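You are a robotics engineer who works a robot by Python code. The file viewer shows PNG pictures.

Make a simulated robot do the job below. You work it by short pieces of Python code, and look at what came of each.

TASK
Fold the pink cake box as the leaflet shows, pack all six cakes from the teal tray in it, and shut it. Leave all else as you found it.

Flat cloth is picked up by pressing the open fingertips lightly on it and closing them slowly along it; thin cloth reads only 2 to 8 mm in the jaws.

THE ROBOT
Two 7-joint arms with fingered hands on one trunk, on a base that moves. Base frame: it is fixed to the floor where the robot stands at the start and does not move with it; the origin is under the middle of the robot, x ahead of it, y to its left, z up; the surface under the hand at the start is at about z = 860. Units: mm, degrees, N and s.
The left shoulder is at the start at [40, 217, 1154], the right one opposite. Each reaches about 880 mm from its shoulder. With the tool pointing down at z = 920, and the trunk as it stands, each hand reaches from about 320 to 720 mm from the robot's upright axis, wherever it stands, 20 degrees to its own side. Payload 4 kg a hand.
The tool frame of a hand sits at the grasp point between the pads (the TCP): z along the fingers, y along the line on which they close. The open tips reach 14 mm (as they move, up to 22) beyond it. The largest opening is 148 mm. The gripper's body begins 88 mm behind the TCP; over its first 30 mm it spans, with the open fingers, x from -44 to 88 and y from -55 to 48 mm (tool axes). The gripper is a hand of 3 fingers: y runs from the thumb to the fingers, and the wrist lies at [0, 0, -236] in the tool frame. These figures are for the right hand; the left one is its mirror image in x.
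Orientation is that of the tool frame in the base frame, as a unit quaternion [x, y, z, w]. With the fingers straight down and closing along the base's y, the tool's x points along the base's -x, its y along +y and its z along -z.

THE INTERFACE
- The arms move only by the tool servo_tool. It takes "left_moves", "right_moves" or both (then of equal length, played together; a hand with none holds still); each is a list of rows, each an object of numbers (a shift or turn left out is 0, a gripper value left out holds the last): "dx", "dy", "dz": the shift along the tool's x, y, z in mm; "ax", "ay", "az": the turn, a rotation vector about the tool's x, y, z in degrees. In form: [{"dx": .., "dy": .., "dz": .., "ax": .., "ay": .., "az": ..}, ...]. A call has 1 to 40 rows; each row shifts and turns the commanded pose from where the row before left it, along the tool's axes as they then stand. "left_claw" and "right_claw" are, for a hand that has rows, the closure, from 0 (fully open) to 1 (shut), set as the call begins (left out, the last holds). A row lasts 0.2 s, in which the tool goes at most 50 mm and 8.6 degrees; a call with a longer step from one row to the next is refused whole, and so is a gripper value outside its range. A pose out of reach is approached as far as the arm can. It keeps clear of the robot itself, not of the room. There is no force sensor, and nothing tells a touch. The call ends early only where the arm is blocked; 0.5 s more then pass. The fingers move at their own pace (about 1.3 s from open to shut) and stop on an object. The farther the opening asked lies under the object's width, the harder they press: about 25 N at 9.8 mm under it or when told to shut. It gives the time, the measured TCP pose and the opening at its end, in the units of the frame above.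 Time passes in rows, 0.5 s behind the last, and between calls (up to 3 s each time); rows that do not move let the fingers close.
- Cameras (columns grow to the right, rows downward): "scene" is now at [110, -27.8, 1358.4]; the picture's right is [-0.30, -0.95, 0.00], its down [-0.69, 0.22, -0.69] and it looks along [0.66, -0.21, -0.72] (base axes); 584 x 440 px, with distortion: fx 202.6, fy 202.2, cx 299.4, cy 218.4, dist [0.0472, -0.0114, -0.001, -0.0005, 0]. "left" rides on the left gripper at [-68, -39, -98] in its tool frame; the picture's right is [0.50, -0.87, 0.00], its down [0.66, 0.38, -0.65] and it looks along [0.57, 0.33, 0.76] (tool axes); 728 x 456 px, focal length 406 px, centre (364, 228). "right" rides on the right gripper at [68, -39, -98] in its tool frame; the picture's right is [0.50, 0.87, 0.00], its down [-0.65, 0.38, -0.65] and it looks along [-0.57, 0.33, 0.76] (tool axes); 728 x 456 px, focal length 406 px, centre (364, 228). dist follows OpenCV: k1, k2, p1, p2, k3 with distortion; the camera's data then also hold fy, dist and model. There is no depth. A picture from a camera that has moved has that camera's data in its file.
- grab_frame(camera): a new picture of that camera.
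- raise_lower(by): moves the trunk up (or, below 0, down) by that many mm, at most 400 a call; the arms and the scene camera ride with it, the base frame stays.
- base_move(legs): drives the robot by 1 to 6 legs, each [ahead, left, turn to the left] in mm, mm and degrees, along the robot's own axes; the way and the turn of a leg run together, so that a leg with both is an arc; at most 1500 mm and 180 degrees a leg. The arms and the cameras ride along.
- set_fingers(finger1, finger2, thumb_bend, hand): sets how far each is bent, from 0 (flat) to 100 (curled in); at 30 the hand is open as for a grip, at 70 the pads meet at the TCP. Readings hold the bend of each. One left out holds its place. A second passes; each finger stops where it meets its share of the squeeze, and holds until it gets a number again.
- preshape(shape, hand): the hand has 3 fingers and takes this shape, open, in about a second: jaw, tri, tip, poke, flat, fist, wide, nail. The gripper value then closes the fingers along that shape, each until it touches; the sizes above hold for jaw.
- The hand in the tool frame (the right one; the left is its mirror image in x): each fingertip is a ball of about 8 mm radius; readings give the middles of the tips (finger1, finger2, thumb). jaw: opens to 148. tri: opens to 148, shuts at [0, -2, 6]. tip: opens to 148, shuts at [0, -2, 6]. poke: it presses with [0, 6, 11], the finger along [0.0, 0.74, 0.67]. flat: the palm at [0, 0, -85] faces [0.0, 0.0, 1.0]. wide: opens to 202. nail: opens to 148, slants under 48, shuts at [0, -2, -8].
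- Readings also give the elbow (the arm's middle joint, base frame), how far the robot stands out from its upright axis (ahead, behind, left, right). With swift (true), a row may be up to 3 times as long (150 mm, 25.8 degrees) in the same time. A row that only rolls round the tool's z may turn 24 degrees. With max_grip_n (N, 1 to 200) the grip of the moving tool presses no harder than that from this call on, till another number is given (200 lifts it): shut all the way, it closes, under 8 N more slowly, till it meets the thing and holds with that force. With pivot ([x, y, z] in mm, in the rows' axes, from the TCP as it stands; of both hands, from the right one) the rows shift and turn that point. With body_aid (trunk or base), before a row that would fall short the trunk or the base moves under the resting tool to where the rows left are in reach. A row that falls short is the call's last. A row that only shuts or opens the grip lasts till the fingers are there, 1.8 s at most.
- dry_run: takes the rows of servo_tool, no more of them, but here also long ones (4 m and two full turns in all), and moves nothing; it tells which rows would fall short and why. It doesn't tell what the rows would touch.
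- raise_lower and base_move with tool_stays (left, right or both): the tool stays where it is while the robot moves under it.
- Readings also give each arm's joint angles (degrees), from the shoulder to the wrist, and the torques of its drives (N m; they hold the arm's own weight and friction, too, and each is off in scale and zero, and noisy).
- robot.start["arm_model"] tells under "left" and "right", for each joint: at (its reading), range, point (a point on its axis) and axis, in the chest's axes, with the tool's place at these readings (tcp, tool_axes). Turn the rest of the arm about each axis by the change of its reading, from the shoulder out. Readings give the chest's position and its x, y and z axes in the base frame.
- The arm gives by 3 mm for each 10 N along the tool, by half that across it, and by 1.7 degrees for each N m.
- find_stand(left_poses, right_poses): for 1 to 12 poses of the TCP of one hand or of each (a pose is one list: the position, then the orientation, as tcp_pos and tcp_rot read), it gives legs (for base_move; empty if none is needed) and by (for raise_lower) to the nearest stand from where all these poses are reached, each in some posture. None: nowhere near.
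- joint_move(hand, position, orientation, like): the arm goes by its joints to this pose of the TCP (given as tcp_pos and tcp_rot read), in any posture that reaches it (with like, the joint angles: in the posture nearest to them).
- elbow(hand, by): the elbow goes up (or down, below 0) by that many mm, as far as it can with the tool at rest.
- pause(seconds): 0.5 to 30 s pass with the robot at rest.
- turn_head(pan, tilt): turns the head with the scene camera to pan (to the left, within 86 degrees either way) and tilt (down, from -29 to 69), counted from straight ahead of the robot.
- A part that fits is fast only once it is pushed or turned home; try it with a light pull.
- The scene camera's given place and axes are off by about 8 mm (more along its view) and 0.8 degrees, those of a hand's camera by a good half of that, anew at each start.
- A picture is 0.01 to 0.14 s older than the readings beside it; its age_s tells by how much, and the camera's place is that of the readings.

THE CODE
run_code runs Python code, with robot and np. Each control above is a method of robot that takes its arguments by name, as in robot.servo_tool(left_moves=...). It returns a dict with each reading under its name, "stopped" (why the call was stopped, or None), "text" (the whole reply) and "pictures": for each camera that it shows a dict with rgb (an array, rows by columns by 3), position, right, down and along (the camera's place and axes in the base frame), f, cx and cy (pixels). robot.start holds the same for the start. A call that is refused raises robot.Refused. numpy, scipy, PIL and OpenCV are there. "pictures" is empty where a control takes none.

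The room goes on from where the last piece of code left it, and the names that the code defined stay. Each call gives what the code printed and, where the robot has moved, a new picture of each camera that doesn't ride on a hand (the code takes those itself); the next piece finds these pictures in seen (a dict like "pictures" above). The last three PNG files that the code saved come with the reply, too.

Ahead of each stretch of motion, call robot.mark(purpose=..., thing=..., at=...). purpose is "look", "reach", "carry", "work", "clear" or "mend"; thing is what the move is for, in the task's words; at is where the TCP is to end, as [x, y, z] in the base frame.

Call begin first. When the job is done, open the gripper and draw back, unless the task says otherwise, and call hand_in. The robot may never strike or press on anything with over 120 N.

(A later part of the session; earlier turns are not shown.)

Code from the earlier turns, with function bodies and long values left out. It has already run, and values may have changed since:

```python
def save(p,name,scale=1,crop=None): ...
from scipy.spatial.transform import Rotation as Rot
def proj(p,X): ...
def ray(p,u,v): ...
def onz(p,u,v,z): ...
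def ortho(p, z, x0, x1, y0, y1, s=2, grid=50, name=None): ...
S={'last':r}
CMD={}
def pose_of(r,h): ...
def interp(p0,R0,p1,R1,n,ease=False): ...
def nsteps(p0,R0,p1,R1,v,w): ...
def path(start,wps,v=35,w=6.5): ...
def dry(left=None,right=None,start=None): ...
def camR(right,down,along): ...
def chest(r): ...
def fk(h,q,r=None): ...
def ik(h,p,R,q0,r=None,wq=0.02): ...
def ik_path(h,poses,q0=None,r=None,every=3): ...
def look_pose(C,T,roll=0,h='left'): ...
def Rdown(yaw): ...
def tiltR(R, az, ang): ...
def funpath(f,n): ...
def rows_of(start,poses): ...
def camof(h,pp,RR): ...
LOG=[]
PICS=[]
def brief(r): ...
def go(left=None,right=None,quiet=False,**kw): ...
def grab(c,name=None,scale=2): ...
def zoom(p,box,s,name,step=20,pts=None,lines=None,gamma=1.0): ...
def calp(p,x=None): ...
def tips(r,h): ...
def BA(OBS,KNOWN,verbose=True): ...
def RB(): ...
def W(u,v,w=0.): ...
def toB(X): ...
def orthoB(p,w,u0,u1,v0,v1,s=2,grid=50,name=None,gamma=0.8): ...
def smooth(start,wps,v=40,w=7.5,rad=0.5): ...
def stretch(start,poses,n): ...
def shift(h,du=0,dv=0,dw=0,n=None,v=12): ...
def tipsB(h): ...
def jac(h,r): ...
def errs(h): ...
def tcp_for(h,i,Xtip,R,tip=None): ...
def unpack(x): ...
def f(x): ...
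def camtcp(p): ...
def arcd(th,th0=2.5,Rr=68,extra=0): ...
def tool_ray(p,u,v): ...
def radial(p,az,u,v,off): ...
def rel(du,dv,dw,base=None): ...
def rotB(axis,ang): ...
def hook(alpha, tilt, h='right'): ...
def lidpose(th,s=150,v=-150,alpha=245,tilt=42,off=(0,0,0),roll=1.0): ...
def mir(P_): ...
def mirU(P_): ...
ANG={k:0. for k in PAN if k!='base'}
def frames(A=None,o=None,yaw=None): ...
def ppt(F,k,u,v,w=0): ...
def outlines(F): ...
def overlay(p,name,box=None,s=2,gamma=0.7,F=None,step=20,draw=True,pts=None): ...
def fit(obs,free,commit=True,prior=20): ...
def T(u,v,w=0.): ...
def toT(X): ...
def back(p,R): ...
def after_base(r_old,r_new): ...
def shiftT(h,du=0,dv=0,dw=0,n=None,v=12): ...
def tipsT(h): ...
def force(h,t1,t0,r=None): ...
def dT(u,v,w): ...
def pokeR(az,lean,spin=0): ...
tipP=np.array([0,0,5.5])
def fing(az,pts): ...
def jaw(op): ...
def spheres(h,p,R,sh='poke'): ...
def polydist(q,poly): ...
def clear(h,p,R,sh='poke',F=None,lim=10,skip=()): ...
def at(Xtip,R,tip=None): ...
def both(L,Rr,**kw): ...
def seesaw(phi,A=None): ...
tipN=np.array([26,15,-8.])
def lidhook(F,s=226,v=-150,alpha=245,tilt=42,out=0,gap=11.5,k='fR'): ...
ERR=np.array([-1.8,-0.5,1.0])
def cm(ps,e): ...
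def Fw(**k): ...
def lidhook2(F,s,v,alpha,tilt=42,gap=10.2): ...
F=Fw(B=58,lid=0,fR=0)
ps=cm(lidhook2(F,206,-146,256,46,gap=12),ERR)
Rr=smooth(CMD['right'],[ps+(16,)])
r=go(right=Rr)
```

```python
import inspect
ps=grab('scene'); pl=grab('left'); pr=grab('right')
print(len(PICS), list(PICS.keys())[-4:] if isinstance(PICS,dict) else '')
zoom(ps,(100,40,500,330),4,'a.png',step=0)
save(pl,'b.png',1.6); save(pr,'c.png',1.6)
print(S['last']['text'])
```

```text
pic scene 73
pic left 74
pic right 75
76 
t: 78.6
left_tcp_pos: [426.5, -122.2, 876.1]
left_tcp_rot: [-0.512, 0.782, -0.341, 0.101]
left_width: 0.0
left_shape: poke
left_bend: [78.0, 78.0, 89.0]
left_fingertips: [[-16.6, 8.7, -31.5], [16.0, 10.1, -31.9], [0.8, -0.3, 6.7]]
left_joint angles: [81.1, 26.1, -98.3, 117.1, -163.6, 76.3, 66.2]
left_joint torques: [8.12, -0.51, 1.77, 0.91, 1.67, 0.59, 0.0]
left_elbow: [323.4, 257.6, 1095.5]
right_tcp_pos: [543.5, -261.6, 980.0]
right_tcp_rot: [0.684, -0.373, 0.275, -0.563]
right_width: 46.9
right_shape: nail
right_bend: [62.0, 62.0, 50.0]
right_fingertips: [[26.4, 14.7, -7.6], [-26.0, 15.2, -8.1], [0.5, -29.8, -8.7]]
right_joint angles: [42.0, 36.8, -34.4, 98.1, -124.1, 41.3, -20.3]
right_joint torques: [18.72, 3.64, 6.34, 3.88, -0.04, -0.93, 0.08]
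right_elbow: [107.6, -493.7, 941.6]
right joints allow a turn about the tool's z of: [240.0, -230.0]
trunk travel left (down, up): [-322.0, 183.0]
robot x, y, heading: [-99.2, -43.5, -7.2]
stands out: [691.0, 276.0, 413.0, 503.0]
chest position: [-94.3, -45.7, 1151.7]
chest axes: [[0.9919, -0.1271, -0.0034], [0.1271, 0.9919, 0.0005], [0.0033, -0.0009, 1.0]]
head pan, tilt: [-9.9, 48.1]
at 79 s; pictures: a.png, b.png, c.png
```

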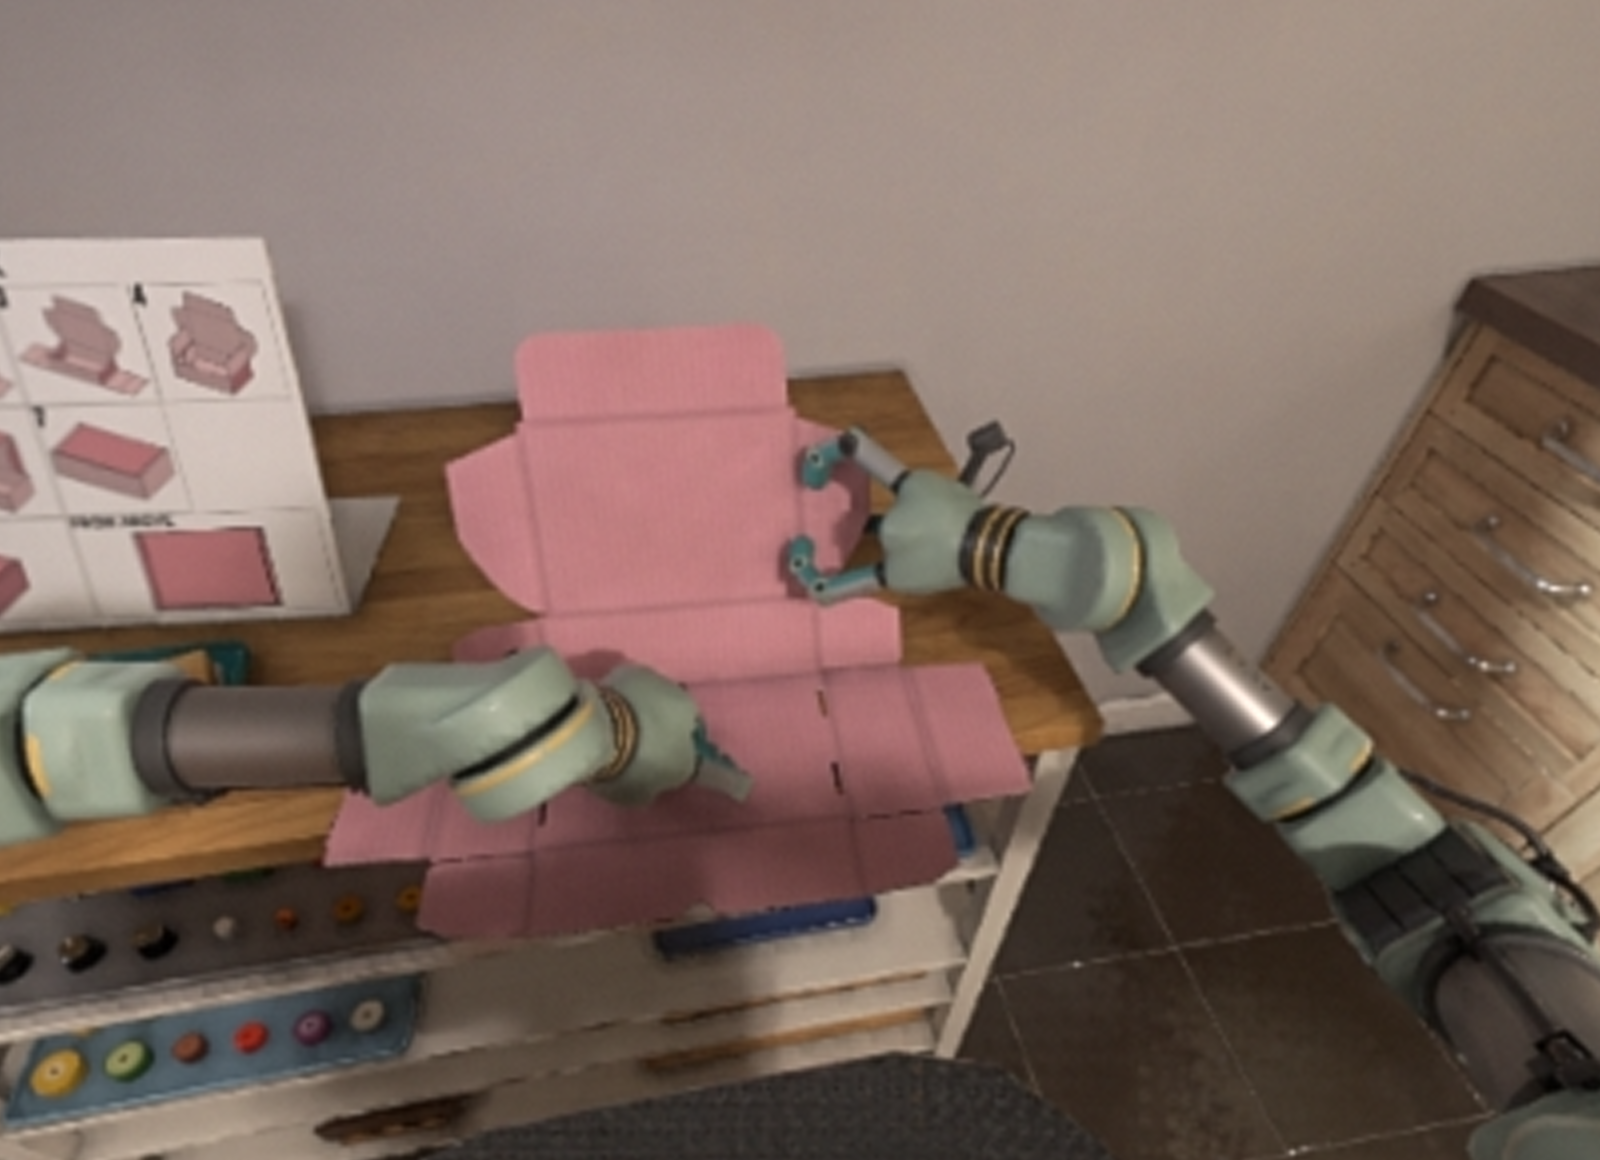

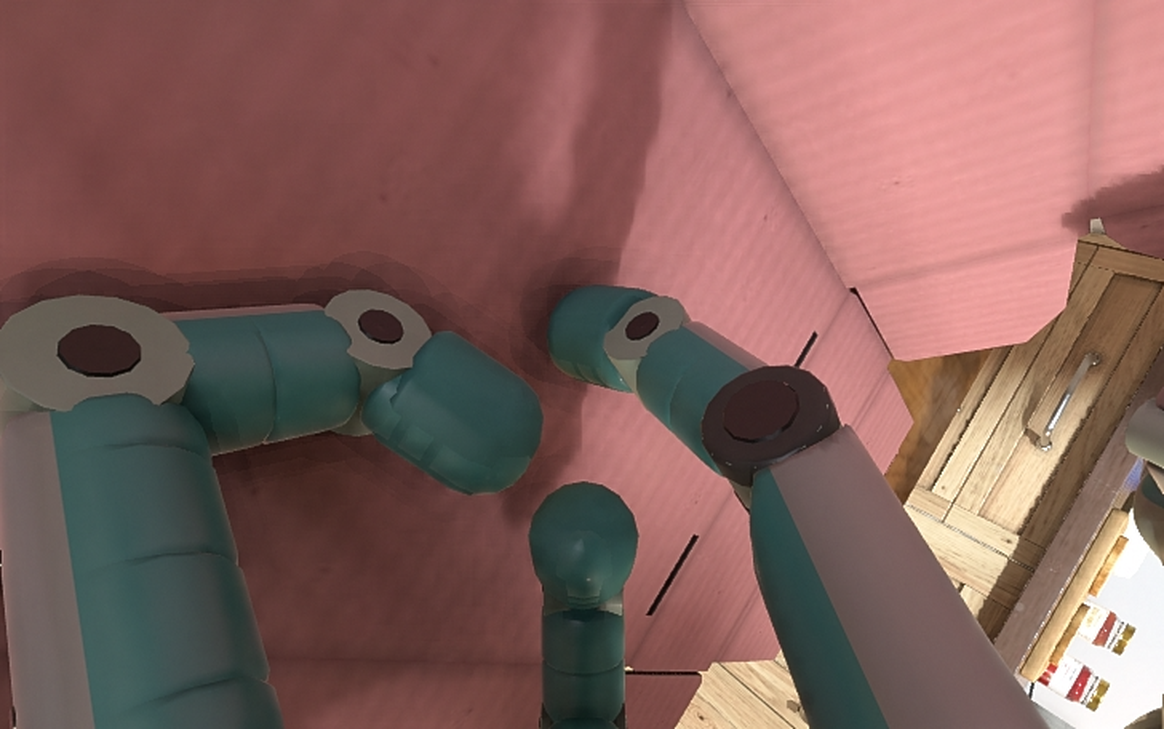

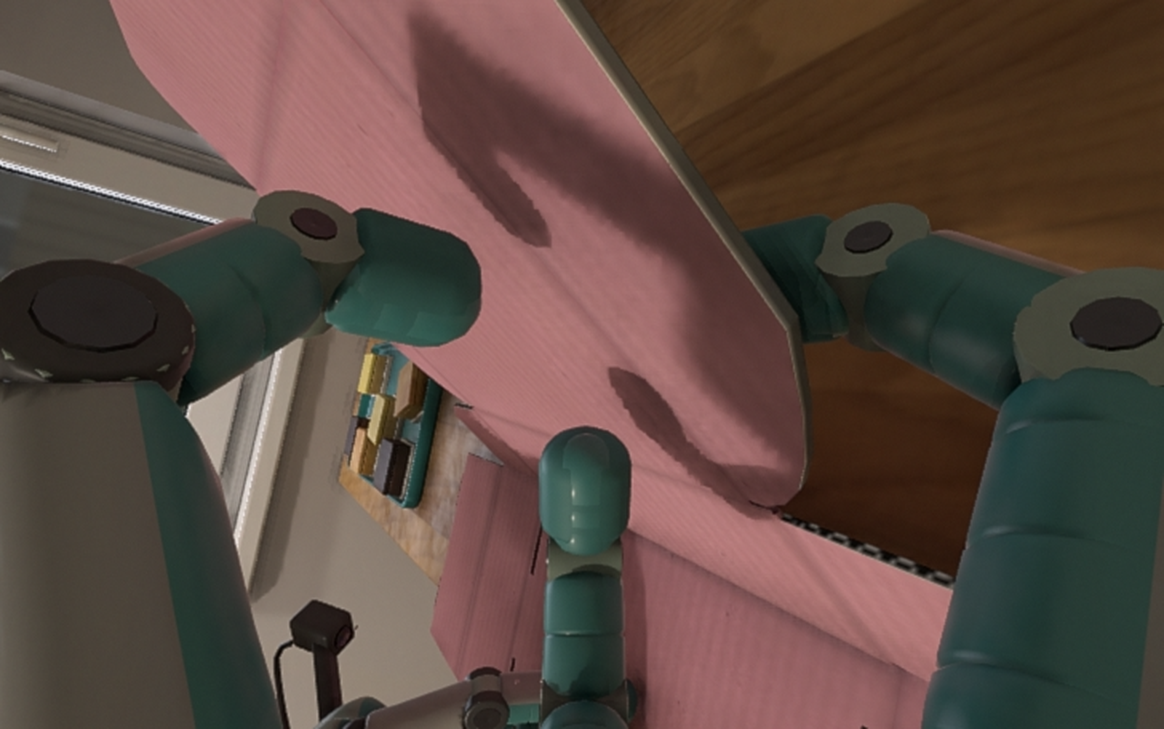

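```python
print(ERR, tipN, tipP)
ANG['B']=57; ANG['lid']=0
Rr=[cm(lidhook2(Fw(B=b),206,-146,256,46,gap=12),ERR) for b in (53,46,39,34,32)]
for ps_ in Rr: print(ps_[0].round(1),clear('right',ps_[0]+ERR,ps_[1],'nail46',F=Fw(B=57),lim=5))
dry(right=Rr)
```

```text
[-1.8 -0.5  1. ] [26. 15. -8.] [0.  0.  5.5]
[ 555.7 -263.5  972. ] {'lid:f20': 4.2, 'fR:th0': 0.5, 'fR:f20': 4.0}
[ 568.5 -265.7  961.6] {'lid:f20': -6.9, 'fR:th0': -8.9, 'fR:th1': -8.9, 'fR:f20': -8.8}
[ 580.  -267.8  949.7] {'lid:f20': -7.9, 'lid:f21': -6.5, 'fR:th1': -10.0, 'fR:th2': -10.0, 'fR:f20': -7.7, 'fR:f21': -6.0}
[ 587.3 -269.   940.4] {'lid:f20': -3.3, 'lid:f21': -7.4, 'fR:th2': -9.9, 'fR:f20': -3.1, 'fR:f21': -8.1}
[ 590.  -269.5  936.5] {'lid:f20': 0.3, 'lid:f21': -7.0, 'fR:th2': -8.6, 'fR:f20': 0.4, 'fR:f21': -7.5}
every row is in reach
right fingertips at the last pose, as now bent (base frame): [[587.0, -297.0, 920.0], [562.0, -254.0, 939.0], [602.0, -274.0, 966.0]]
at 79 s; pictures: scene
```

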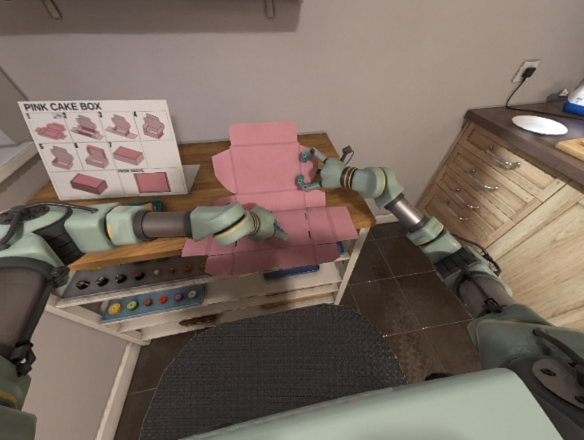

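```python
def blend(a,b,t): return a+(b-a)*t
for al,ti in [(270,85),(280,85),(262,80)]:
    print('---',al,ti)
    seq=[]
    for t in np.linspace(0,1,8)[1:]:
        b=blend(57,42,t); F=Fw(B=b); seq.append((b,lidhook2(F,blend(206,232,t),-146,blend(256,al,t),blend(46,ti,t),gap=blend(11,10.2,t))))
    for b in range(50,161,10): seq.append((b,lidhook2(Fw(B=b),232,-146,al,ti)))
    q=np.array(S['last']['right_joint angles'])
    for i,(b,(p,R)) in enumerate(seq):
        q,e_=ik('right',p,R,q)
        if i%2==0: print(round(b),q.round(0),round(e_,1),fk('right',q)[2][3].round(0),clear('right',p,R,'nail46',F=Fw(B=b),lim=8))
```

```text
--- 270 85
55 [  44.   35.  -33.   89. -107.   46.  -40.] 0.0 [ 120. -489.  951.] {'fR:f10': 0.7}
51 [ 49.  31. -30.  72. -91.  63. -67.] 0.0 [ 148. -473.  965.] {'fR:f10': 0.4}
46 [ 59.  26. -33.  47. -84.  85. -91.] 0.0 [ 192. -448. 1004.] {'fR:f10': 0.2}
42 [  72.   18.  -40.   11.  -86.  110. -117.] 20.9 [ 243. -399. 1067.] {'fR:f10': -0.0}
60 [  63.   25.  -34.   39.  -83.  102. -118.] 0.0 [ 204. -443. 1020.] {'fR:f10': -0.0}
80 [  50.   31.  -25.   66.  -81.   91. -120.] 0.0 [ 148. -474.  967.] {'fR:f10': -0.0}
100 [  38.   34.  -19.   82.  -80.   85. -133.] 0.0 [ 100. -486.  929.] {'fR:f10': -0.0}
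120 [  28.   35.  -14.   92.  -79.   83. -152.] 0.0 [  55. -486.  898.] {'fR:f10': -0.0}
140 [  18.   28.   -3.   98.  -90.   91. -172.] 10.9 [  18. -449.  854.] {'fR:f10': -0.0}
160 [  10.   35.   -9.  111.  -90.   71. -172.] 73.9 [ -31. -479.  861.] {'fR:f10': -0.0, 'oR:f20': -8.8, 'oR:f21': -6.1, 'oR:f22': 3.8, 'sR:f21': 7.3, 'sR:f22': 1.9, 'iR:f22': -7.8, 'iR:palm': -17.5, 'iR:wrist': 0.4}
--- 280 85
55 [  45.   35.  -33.   89. -107.   48.  -41.] 0.0 [ 122. -490.  954.] {'fR:f10': 0.7}
51 [ 52.  32. -33.  70. -91.  67. -70.] 0.0 [ 156. -476.  978.] {'fR:f10': 0.4}
46 [ 66.  25. -39.  38. -87.  93. -99.] 0.0 [ 212. -440. 1035.] {'fR:f10': 0.2}
42 [  76.   18.  -48.   11.  -89.  114. -119.] 36.1 [ 247. -397. 1084.] {'fR:f10': -0.0}
60 [  72.   24.  -45.   28.  -88.  111. -126.] 0.0 [ 227. -432. 1065.] {'fR:f10': -0.0}
80 [  55.   34.  -32.   67.  -85.   92. -118.] 0.0 [ 157. -489.  997.] {'fR:f10': -0.0}
100 [  42.   39.  -24.   87.  -84.   81. -125.] 0.0 [ 100. -509.  954.] {'fR:f10': -0.0}
120 [  29.   40.  -17.  100.  -83.   74. -141.] 0.0 [  44. -512.  917.] {'fR:f10': -0.0}
140 [  16.   38.  -12.  104.  -82.   71. -166.] 0.0 [  -6. -498.  883.] {'fR:f10': -0.0}
160 [   7.   37.  -10.  114.  -90.   62. -172.] 48.5 [ -49. -487.  865.] {'fR:f10': -0.0, 'oR:f20': -8.5, 'oR:f21': -6.5, 'oR:f22': 4.0, 'sR:f21': 2.4, 'sR:f22': 1.7, 'iR:f21': 4.1, 'iR:f22': -11.0, 'iR:palm': -12.6}
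--- 262 80
55 [  44.   35.  -33.   90. -109.   45.  -36.] 0.0 [ 119. -489.  950.] {'fR:f10': 0.7}
51 [ 47.  32. -30.  76. -92.  57. -60.] 0.0 [ 140. -475.  956.] {'fR:f10': 0.4}
46 [ 53.  28. -29.  58. -84.  73. -79.] 0.0 [ 171. -456.  977.] {'fR:f10': 0.2}
42 [  66.   20.  -34.   24.  -82.   97. -105.] 0.0 [ 224. -416. 1034.] {'fR:f10': -0.0}
60 [  53.   27.  -25.   55.  -79.   85. -103.] 0.0 [ 171. -453.  973.] {'fR:f10': -0.0}
80 [  42.   30.  -19.   73.  -77.   81. -115.] 0.0 [ 127. -465.  934.] {'fR:f10': -0.0}
100 [  33.   30.  -14.   84.  -75.   80. -133.] 0.0 [  86. -466.  901.] {'fR:f10': -0.0}
120 [  25.   30.  -10.   89.  -74.   84. -157.] 0.0 [  51. -461.  876.] {'fR:f10': -0.0}
140 [  17.   22.    2.   96.  -90.   95. -172.] 27.0 [  20. -416.  837.] {'fR:f10': -0.0}
160 [  10.   29.   -4.  109.  -90.   79. -172.] 96.4 [ -25. -449.  842.] {'eFR:th1': 7.8, 'eFR:th2': 6.5, 'fR:f10': -0.0, 'oR:f20': -8.6, 'oR:f21': -6.1, 'oR:f22': 6.3, 'sR:f22': 5.8, 'iR:palm': -20.5, 'iR:f22': 1.9, 'iR:wrist': -14.8, 'table:wrist': 3.5}
at 79 s; pictures: none, as the robot has not moved
```

```python
def lidhook3(F,s,v,alpha,tilt,delta=0,gap=10.2):
    Rp=Rot.from_matrix(F['lid'][0]); R=Rp*RB().inv()*hook(alpha,tilt)*Rot.from_euler('z',delta,degrees=True)
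    return at(ppt(F,'fR',s,v,-gap),R,tipN)
seq=[]
for t in (0.15,0.4,0.65,0.88,1):
    b=blend(57,42,t); ps_=lidhook3(Fw(B=b),blend(206,222,t),-146,blend(256,262,t),blend(46,68,t),gap=blend(11,10.2,t)); seq.append(cm(ps_,ERR))
seq=smooth(CMD['right'],seq,v=35,w=6.5)
print(len(seq)); ik_path('right',seq)
robot.mark(purpose='work',thing='back wall of the pink cake box',at=seq[-1][0].round().tolist())
r=go(right=seq)
ps=grab('scene'); pr=grab('right')
overlay(ps,'a.png',(150,80,450,300),5.5,F=Fw(B=42)); overlay(pr,'b.png',s=2,F=Fw(B=42))
```

```text
5
0 [  44.   36.  -35.   92. -114.   43.  -30.] 0.0 [ 117. -492.  951.]
3 [ 54.  29. -32.  62. -88.  69. -70.] 0.0 [ 169. -461.  980.]
4 [ 56.  27. -32.  55. -86.  74. -76.] 0.0 [ 181. -453.  989.]
left [ 426.5 -122.2  876. ] err [ 0.1 -1.5  9.7] [-0.6 -1.  -0.2] w 0.0 bend [78.0, 78.0, 89.0] q [81, 26, -98, 117, -164, 76, 66]
right [ 572.9 -274.2  973.2] err [-3.   0.3  2.2] [ 0.1  0.1 -0.1] w 46.9 bend [62.0, 62.0, 50.0] q [56, 30, -36, 59, -82, 70, -73]
pic scene 76
pic right 77
at 80 s; pictures: scene, a.png, b.png
```

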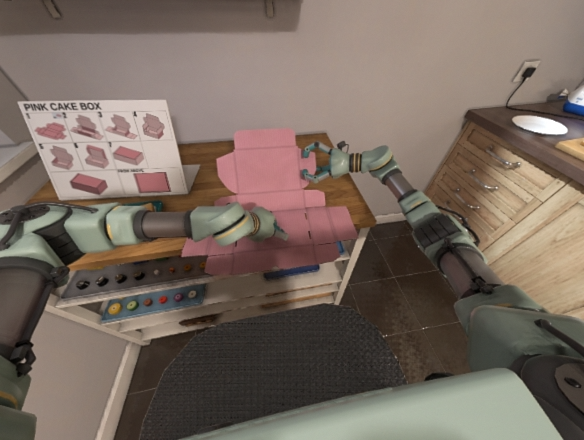

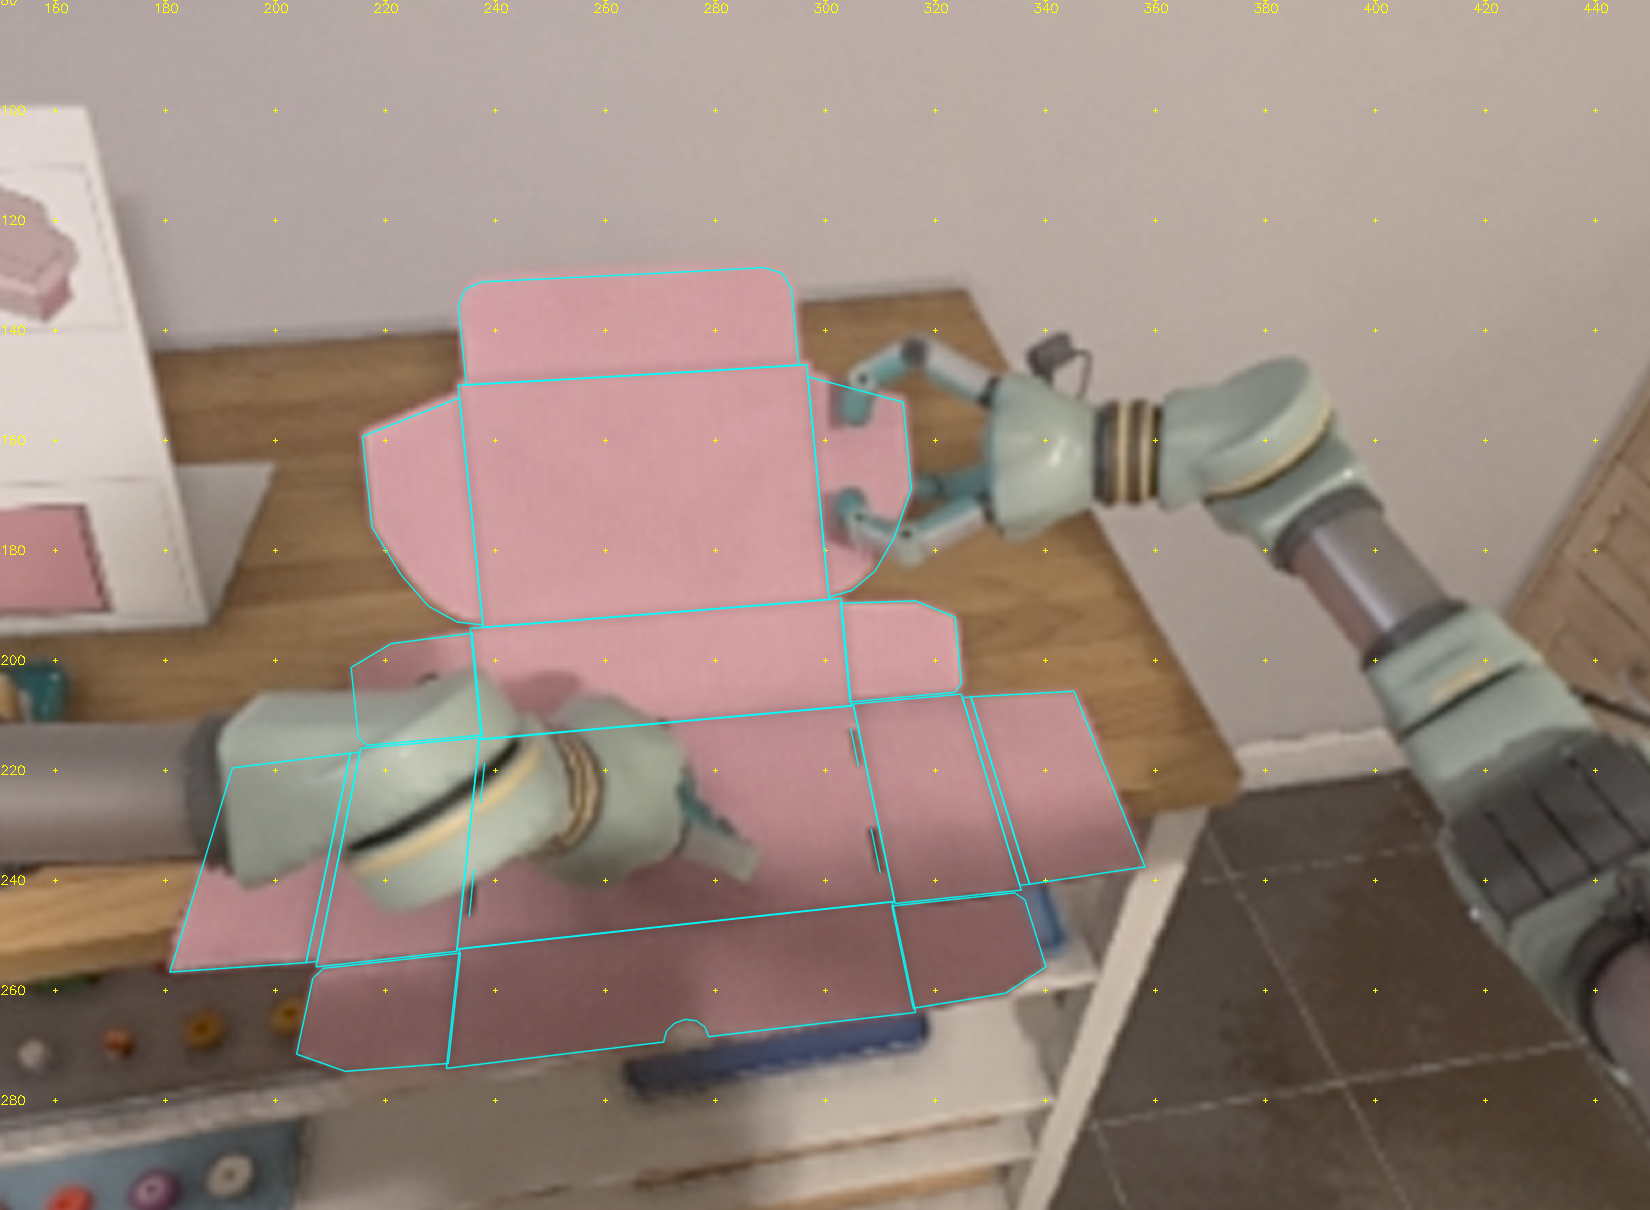

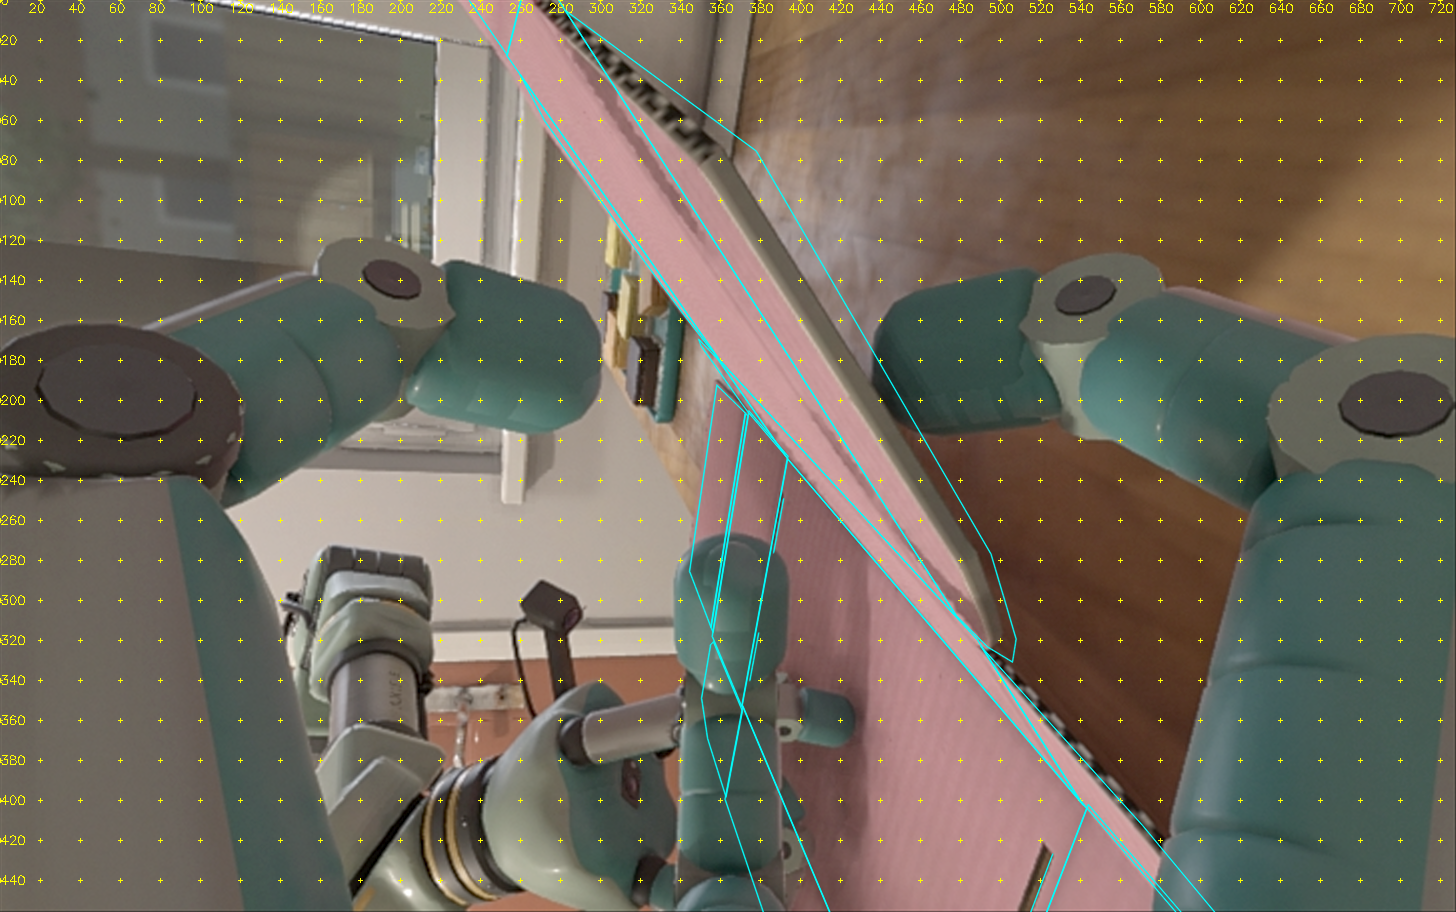

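```python
ANG['B']=43
zoom(pr,(300,40,560,360),4.5,'a.png',step=20,gamma=0.7)
A,o,yaw=fit({77:{('fR',265,-166):(349,81),('fR',210,-166):(478,287)},76:{('tuck',354,86):(237,130),('tuck',354,-86):(290,127.6),('fL',265,166):(215.5,158.5)}},['B','fR'],commit=False)
F=frames(A); pc=calp(pr)
ct=camtcp(pr); print(ct)
p_,R_=pose_of(S['last'],'right')
for t in S['last']['right_fingertips']:
    X=(ct[0] if isinstance(ct,tuple) else ct)+R_.apply(t); print(((X-F['fR'][1])@F['fR'][0]).round(1), proj(pc,X[None])[0].round())
for r_ in LOG[-8:]: print(r_['t'], r_['right_joint torques'], r_['left_joint torques'])
```

```text
res [0.9, 5.9, 0.6, 0.6, 0.2, 0.3, -1.1, 0.1, -0.1, 0.4]
[ 422.4 -119.   861.8] -9.92 {'F': 0.3, 'B': np.float64(43.3), 'fR': np.float64(1.5)}
[ 575.45699544 -274.57866571  972.88634509]
[ 223.6 -144.7  -15.2] [[466. 183.]]
[ 200.7 -125.8   28. ] [[367. 292.]]
[ 252.3 -133.9   26.2] [[275. 184.]]
67.4 [24.62, 0.0, 6.85, 0.74, 0.16, -0.81, 0.05] [10.95, 0.73, 4.96, 0.91, -0.16, 0.12, 0.05]
69.6 [23.54, 0.86, 8.93, 1.25, 0.44, -1.26, -0.03] [9.54, 0.14, 3.56, 0.04, 0.17, 0.1, 0.04]
72.2 [14.29, 4.07, 6.43, 3.52, -0.05, -1.07, 0.02] [8.4, 1.06, 2.01, 0.14, 1.98, 0.83, -0.03]
74.2 [10.81, 4.91, 5.57, 3.93, -0.07, -0.59, 0.04] [7.61, -0.05, 1.61, 1.08, 1.87, 0.64, 0.06]
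75.8 [14.92, 4.93, 6.61, 3.76, -0.14, -1.18, 0.12] [7.63, -0.61, 1.32, 0.84, 1.75, 0.63, 0.07]
77.1 [16.96, 4.01, 6.79, 3.98, 0.01, -1.1, 0.04] [8.01, -0.06, 1.46, 0.74, 1.62, 0.51, 0.01]
78.6 [18.72, 3.64, 6.34, 3.88, -0.04, -0.93, 0.08] [8.12, -0.51, 1.77, 0.91, 1.67, 0.59, 0.0]
80.4 [22.4, 2.87, 5.0, 3.78, 0.8, -0.2, 0.07] [7.32, 0.11, 1.53, 0.91, 1.71, 0.57, 0.05]
at 80 s; pictures: a.png
```

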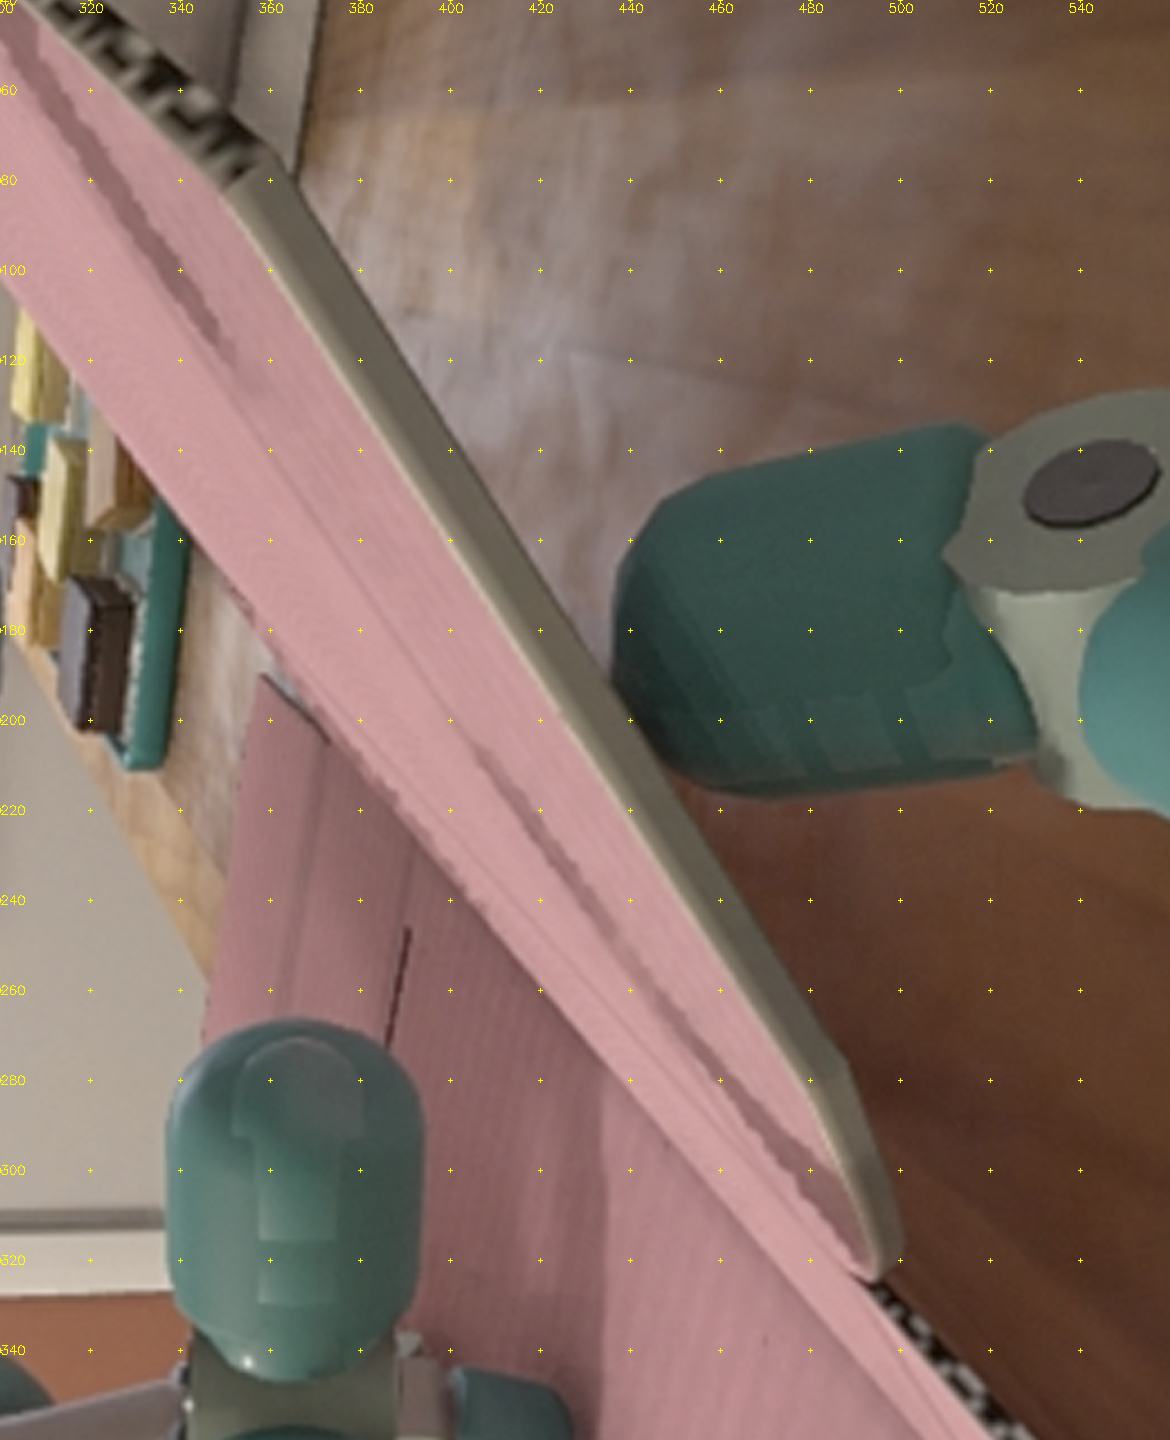

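```python
ANG['B']=43.3; ANG['fR']=0
print(toT(CMD['left'][0]+CMD['left'][1].apply(tipP)).round(1), toB(CMD['left'][0]+CMD['left'][1].apply(tipP)).round(1))
for az,le,sp in [(-33,40.5,17),(-50,35,17),(-60,30,10),(-60,40,0),(-75,30,0),(-60,30,40),(-80,35,30)]:
    ps_=at(W(22,204,7),pokeR(az,le,sp)); q,e_=ik('left',*ps_,S['last']['left_joint angles'])
    cl={}
    for b in range(40,171,10):
        for k,v_ in clear('left',*ps_,'poke',F=Fw(B=b),lim=15,skip=('iL','sL','oL')).items():
            if 'table' not in k: cl[k]=min(cl.get(k,99),v_)
    print(az,le,sp,q.round(0),round(e_,1),fk('left',q)[2][3].round(0),cl)
print()
def deep(b):
    t=np.clip((b-42)/(166-42),0,1)
    return lidhook3(Fw(B=b),np.interp(b,[42,90,166],[222,245,245]),-145,np.interp(b,[42,100,166],[262,275,282]),np.interp(b,[42,90,130,166],[68,85,100,112]),np.interp(b,[42,100,166],[0,0,DEL]))
for DEL in (25,-25):
    q=np.array(S['last']['right_joint angles'])
    for b in list(range(42,167,4)):
        p,R=deep(b); q,e_=ik('right',p,R,q)
        if b%16==6: print(DEL,b,q.round(0),round(e_,1),fk('right',q)[2][3].round(0),clear('right',p,R,'nail46',F=Fw(B=b),lim=8))
```

```text
[-184.5  -28.9    0.3] [ 7.3 -2.8  0.3]
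-33 40.5 17 [  82.   56.  -99.  115. -140.   51.   45.] 0.0 [ 231.  419. 1116.] {'eBL:th0': 9.0, 'eBL:th1': 14.0, 'fL:f21': -0.8, 'fL:f22': -0.8}
-50 35 17 [  78.   54.  -89.  105. -115.   57.    3.] 0.0 [ 234.  413. 1103.] {'eBL:th0': 9.0, 'eBL:th1': 10.8}
-60 30 10 [  77.   51.  -85.   98. -109.   67.  -24.] 0.0 [ 247.  397. 1099.] {'eBL:th0': 7.2, 'eBL:th1': 7.2}
-60 40 0 [  70.   55.  -79.  100. -104.   57.  -37.] 0.0 [ 223.  418. 1077.] {'eBL:th0': 9.0, 'eBL:th1': 10.8}
-75 30 0 [  74.   48.  -79.   90. -104.   77.  -60.] 0.0 [ 255.  384. 1087.] {'eBL:th1': 6.9, 'eBL:th0': 6.9}
-60 30 40 [  75.   51.  -82.   98. -111.   69.    6.] 0.0 [ 246.  397. 1092.] {'eBL:th0': 9.0, 'eBL:th1': 12.4, 'fL:f21': 9.4, 'fL:f22': 9.4}
-80 35 30 [  69.   48.  -72.   86. -101.   79.  -42.] 0.0 [ 249.  384. 1066.] {'eBL:th1': 9.2, 'eBL:th0': 8.8}

25 54 [ 54.  31. -33.  61. -79.  74. -88.] 0.0 [ 166. -469.  985.] {'fR:f10': -0.0}
25 70 [  51.   33.  -31.   67.  -76.   78. -105.] 0.0 [ 150. -482.  977.] {'fR:f10': -0.0}
25 86 [  48.   36.  -29.   75.  -75.   82. -119.] 0.0 [ 130. -497.  971.] {'fR:f10': -0.0}
25 102 [  45.   40.  -28.   84.  -76.   85. -133.] 0.0 [ 106. -513.  965.] {'fR:f10': -0.0}
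25 118 [  40.   44.  -28.   92.  -77.   85. -141.] 0.0 [  78. -528.  960.] {'fR:f10': -0.0}
25 134 [  35.   47.  -27.  100.  -80.   83. -147.] 0.0 [  47. -543.  956.] {'fR:f10': -0.0}
25 150 [  28.   51.  -27.  108.  -84.   77. -152.] 0.0 [  13. -553.  951.] {'fR:f10': -0.0}
25 166 [  20.   53.  -26.  114.  -91.   68. -155.] 0.0 [ -20. -557.  943.] {'eFR:f20': -8.4, 'eFR:f21': -0.8, 'fR:f10': -0.0, 'oR:f20': 7.4, 'oR:f21': 7.4}
-25 54 [ 54.  31. -33.  61. -79.  74. -88.] 0.0 [ 166. -469.  985.] {'fR:f10': -0.0}
-25 70 [  51.   33.  -31.   67.  -76.   78. -105.] 0.0 [ 150. -482.  977.] {'fR:f10': -0.0}
-25 86 [  48.   36.  -29.   75.  -75.   82. -119.] 0.0 [ 130. -497.  971.] {'fR:f10': -0.0}
-25 102 [  45.   40.  -28.   83.  -76.   85. -134.] 0.0 [ 106. -513.  965.] {'fR:f10': -0.0}
-25 118 [  40.   43.  -27.   90.  -78.   86. -156.] 0.0 [  80. -525.  957.] {'fR:f10': -0.0}
-25 134 [  32.   41.  -19.   99.  -90.   91. -172.] 6.1 [  53. -518.  929.] {'fR:f10': -0.0}
-25 150 [  31.   53.  -31.  114.  -90.   67. -172.] 41.6 [  16. -563.  967.] {'fR:f10': -0.0}
-25 166 [  59.   66.  -82.  123.  -90.   27. -172.] 53.4 [  23. -603. 1067.] {'eFR:th0': -8.8, 'eFR:th1': -9.2, 'fR:f10': -0.0, 'oR:f20': 2.9, 'oR:f21': 2.9, 'sR:f20': 5.6, 'sR:f21': 4.7, 'iR:f21': 6.0}
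at 80 s; pictures: none, as the robot has not moved
```

```python
RL=pokeR(-60,30,22)
p0,R0=CMD['left']; X0=p0+R0.apply(tipP)
Rm=R0*Rot.from_rotvec((R0.inv()*RL).as_rotvec()*0.85)
L=smooth(CMD['left'],[at(X0+[0,0,24],R0)+(25,),at(W(20,185,28),Rm),at(W(22,206,18),RL),at(W(22,206,-3),RL)+(14,)],v=42,w=7.5)
print(len(L)); 
for ps_ in L: print(toB(ps_[0]+ps_[1].apply(tipP)).round(0),clear('left',*ps_,'poke',lim=6))
dry(left=L)
```

```text
9
[ 7. -3. 12.] {'base:th0': 3.6, 'table:th0': 5.3}
[ 9. 16. 24.] {}
[11. 55. 25.] {}
[14. 94. 26.] {}
[ 17. 134.  27.] {}
[ 19. 173.  27.] {}
[ 22. 202.  17.] {}
[ 22. 206.   3.] {'iL:th0': -4.7, 'table:th0': -3.0}
[ 22. 206.  -3.] {'sL:th0': 5.5, 'iL:th0': -7.6, 'iL:f10': 1.5, 'iL:f11': 1.5, 'table:th0': -8.5, 'table:f10': 3.2, 'table:f11': 3.2}
every row is in reach
left fingertips at the last pose, as now bent (base frame): [[478.0, 113.0, 886.0], [453.0, 92.0, 892.0], [479.0, 79.0, 860.0]]
at 80 s; pictures: scene
```

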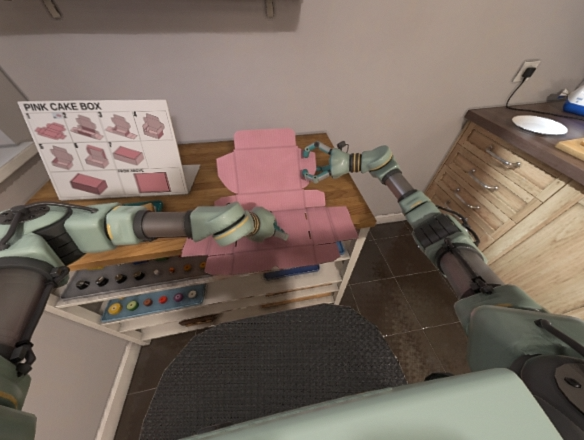

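```python
L=L[:7]+[at(W(22,206,8),RL),at(W(22,206,1),RL),at(W(22,206,-3.5),RL)]
robot.mark(purpose='reach',thing='left side panel of the pink cake box (hold it down)',at=L[-1][0].round().tolist())
r=go(left=L)
print(tipsB('left'), r['left_joint torques'])
ps=grab('scene'); pl=grab('left')
overlay(ps,'a.png',(150,80,450,300),5.5); overlay(pl,'b.png',s=2)
```

```text
left [476.7  80.7 876.2] err [-1.7 -2.  13.1] [-0.8 -1.1 -0.2] w 0.0 bend [78.0, 78.0, 88.0] q [88, 52, -100, 100, -101, 56, -8]
right [ 573.  -274.8  973. ] err [-2.9 -0.3  2. ] [ 0.   0.  -0.2] w 46.9 bend [62.0, 62.0, 50.0] q [56, 30, -36, 58, -82, 70, -73]
[[ 13.9 236.5  34.1]
 [ -7.2 212.3  39.7]
 [ 21.2 204.9  10.2]] [4.22, 1.02, -1.08, -1.02, -1.35, 1.08, -0.02]
pic scene 78
pic left 79
at 83 s; pictures: scene, a.png, b.png
```

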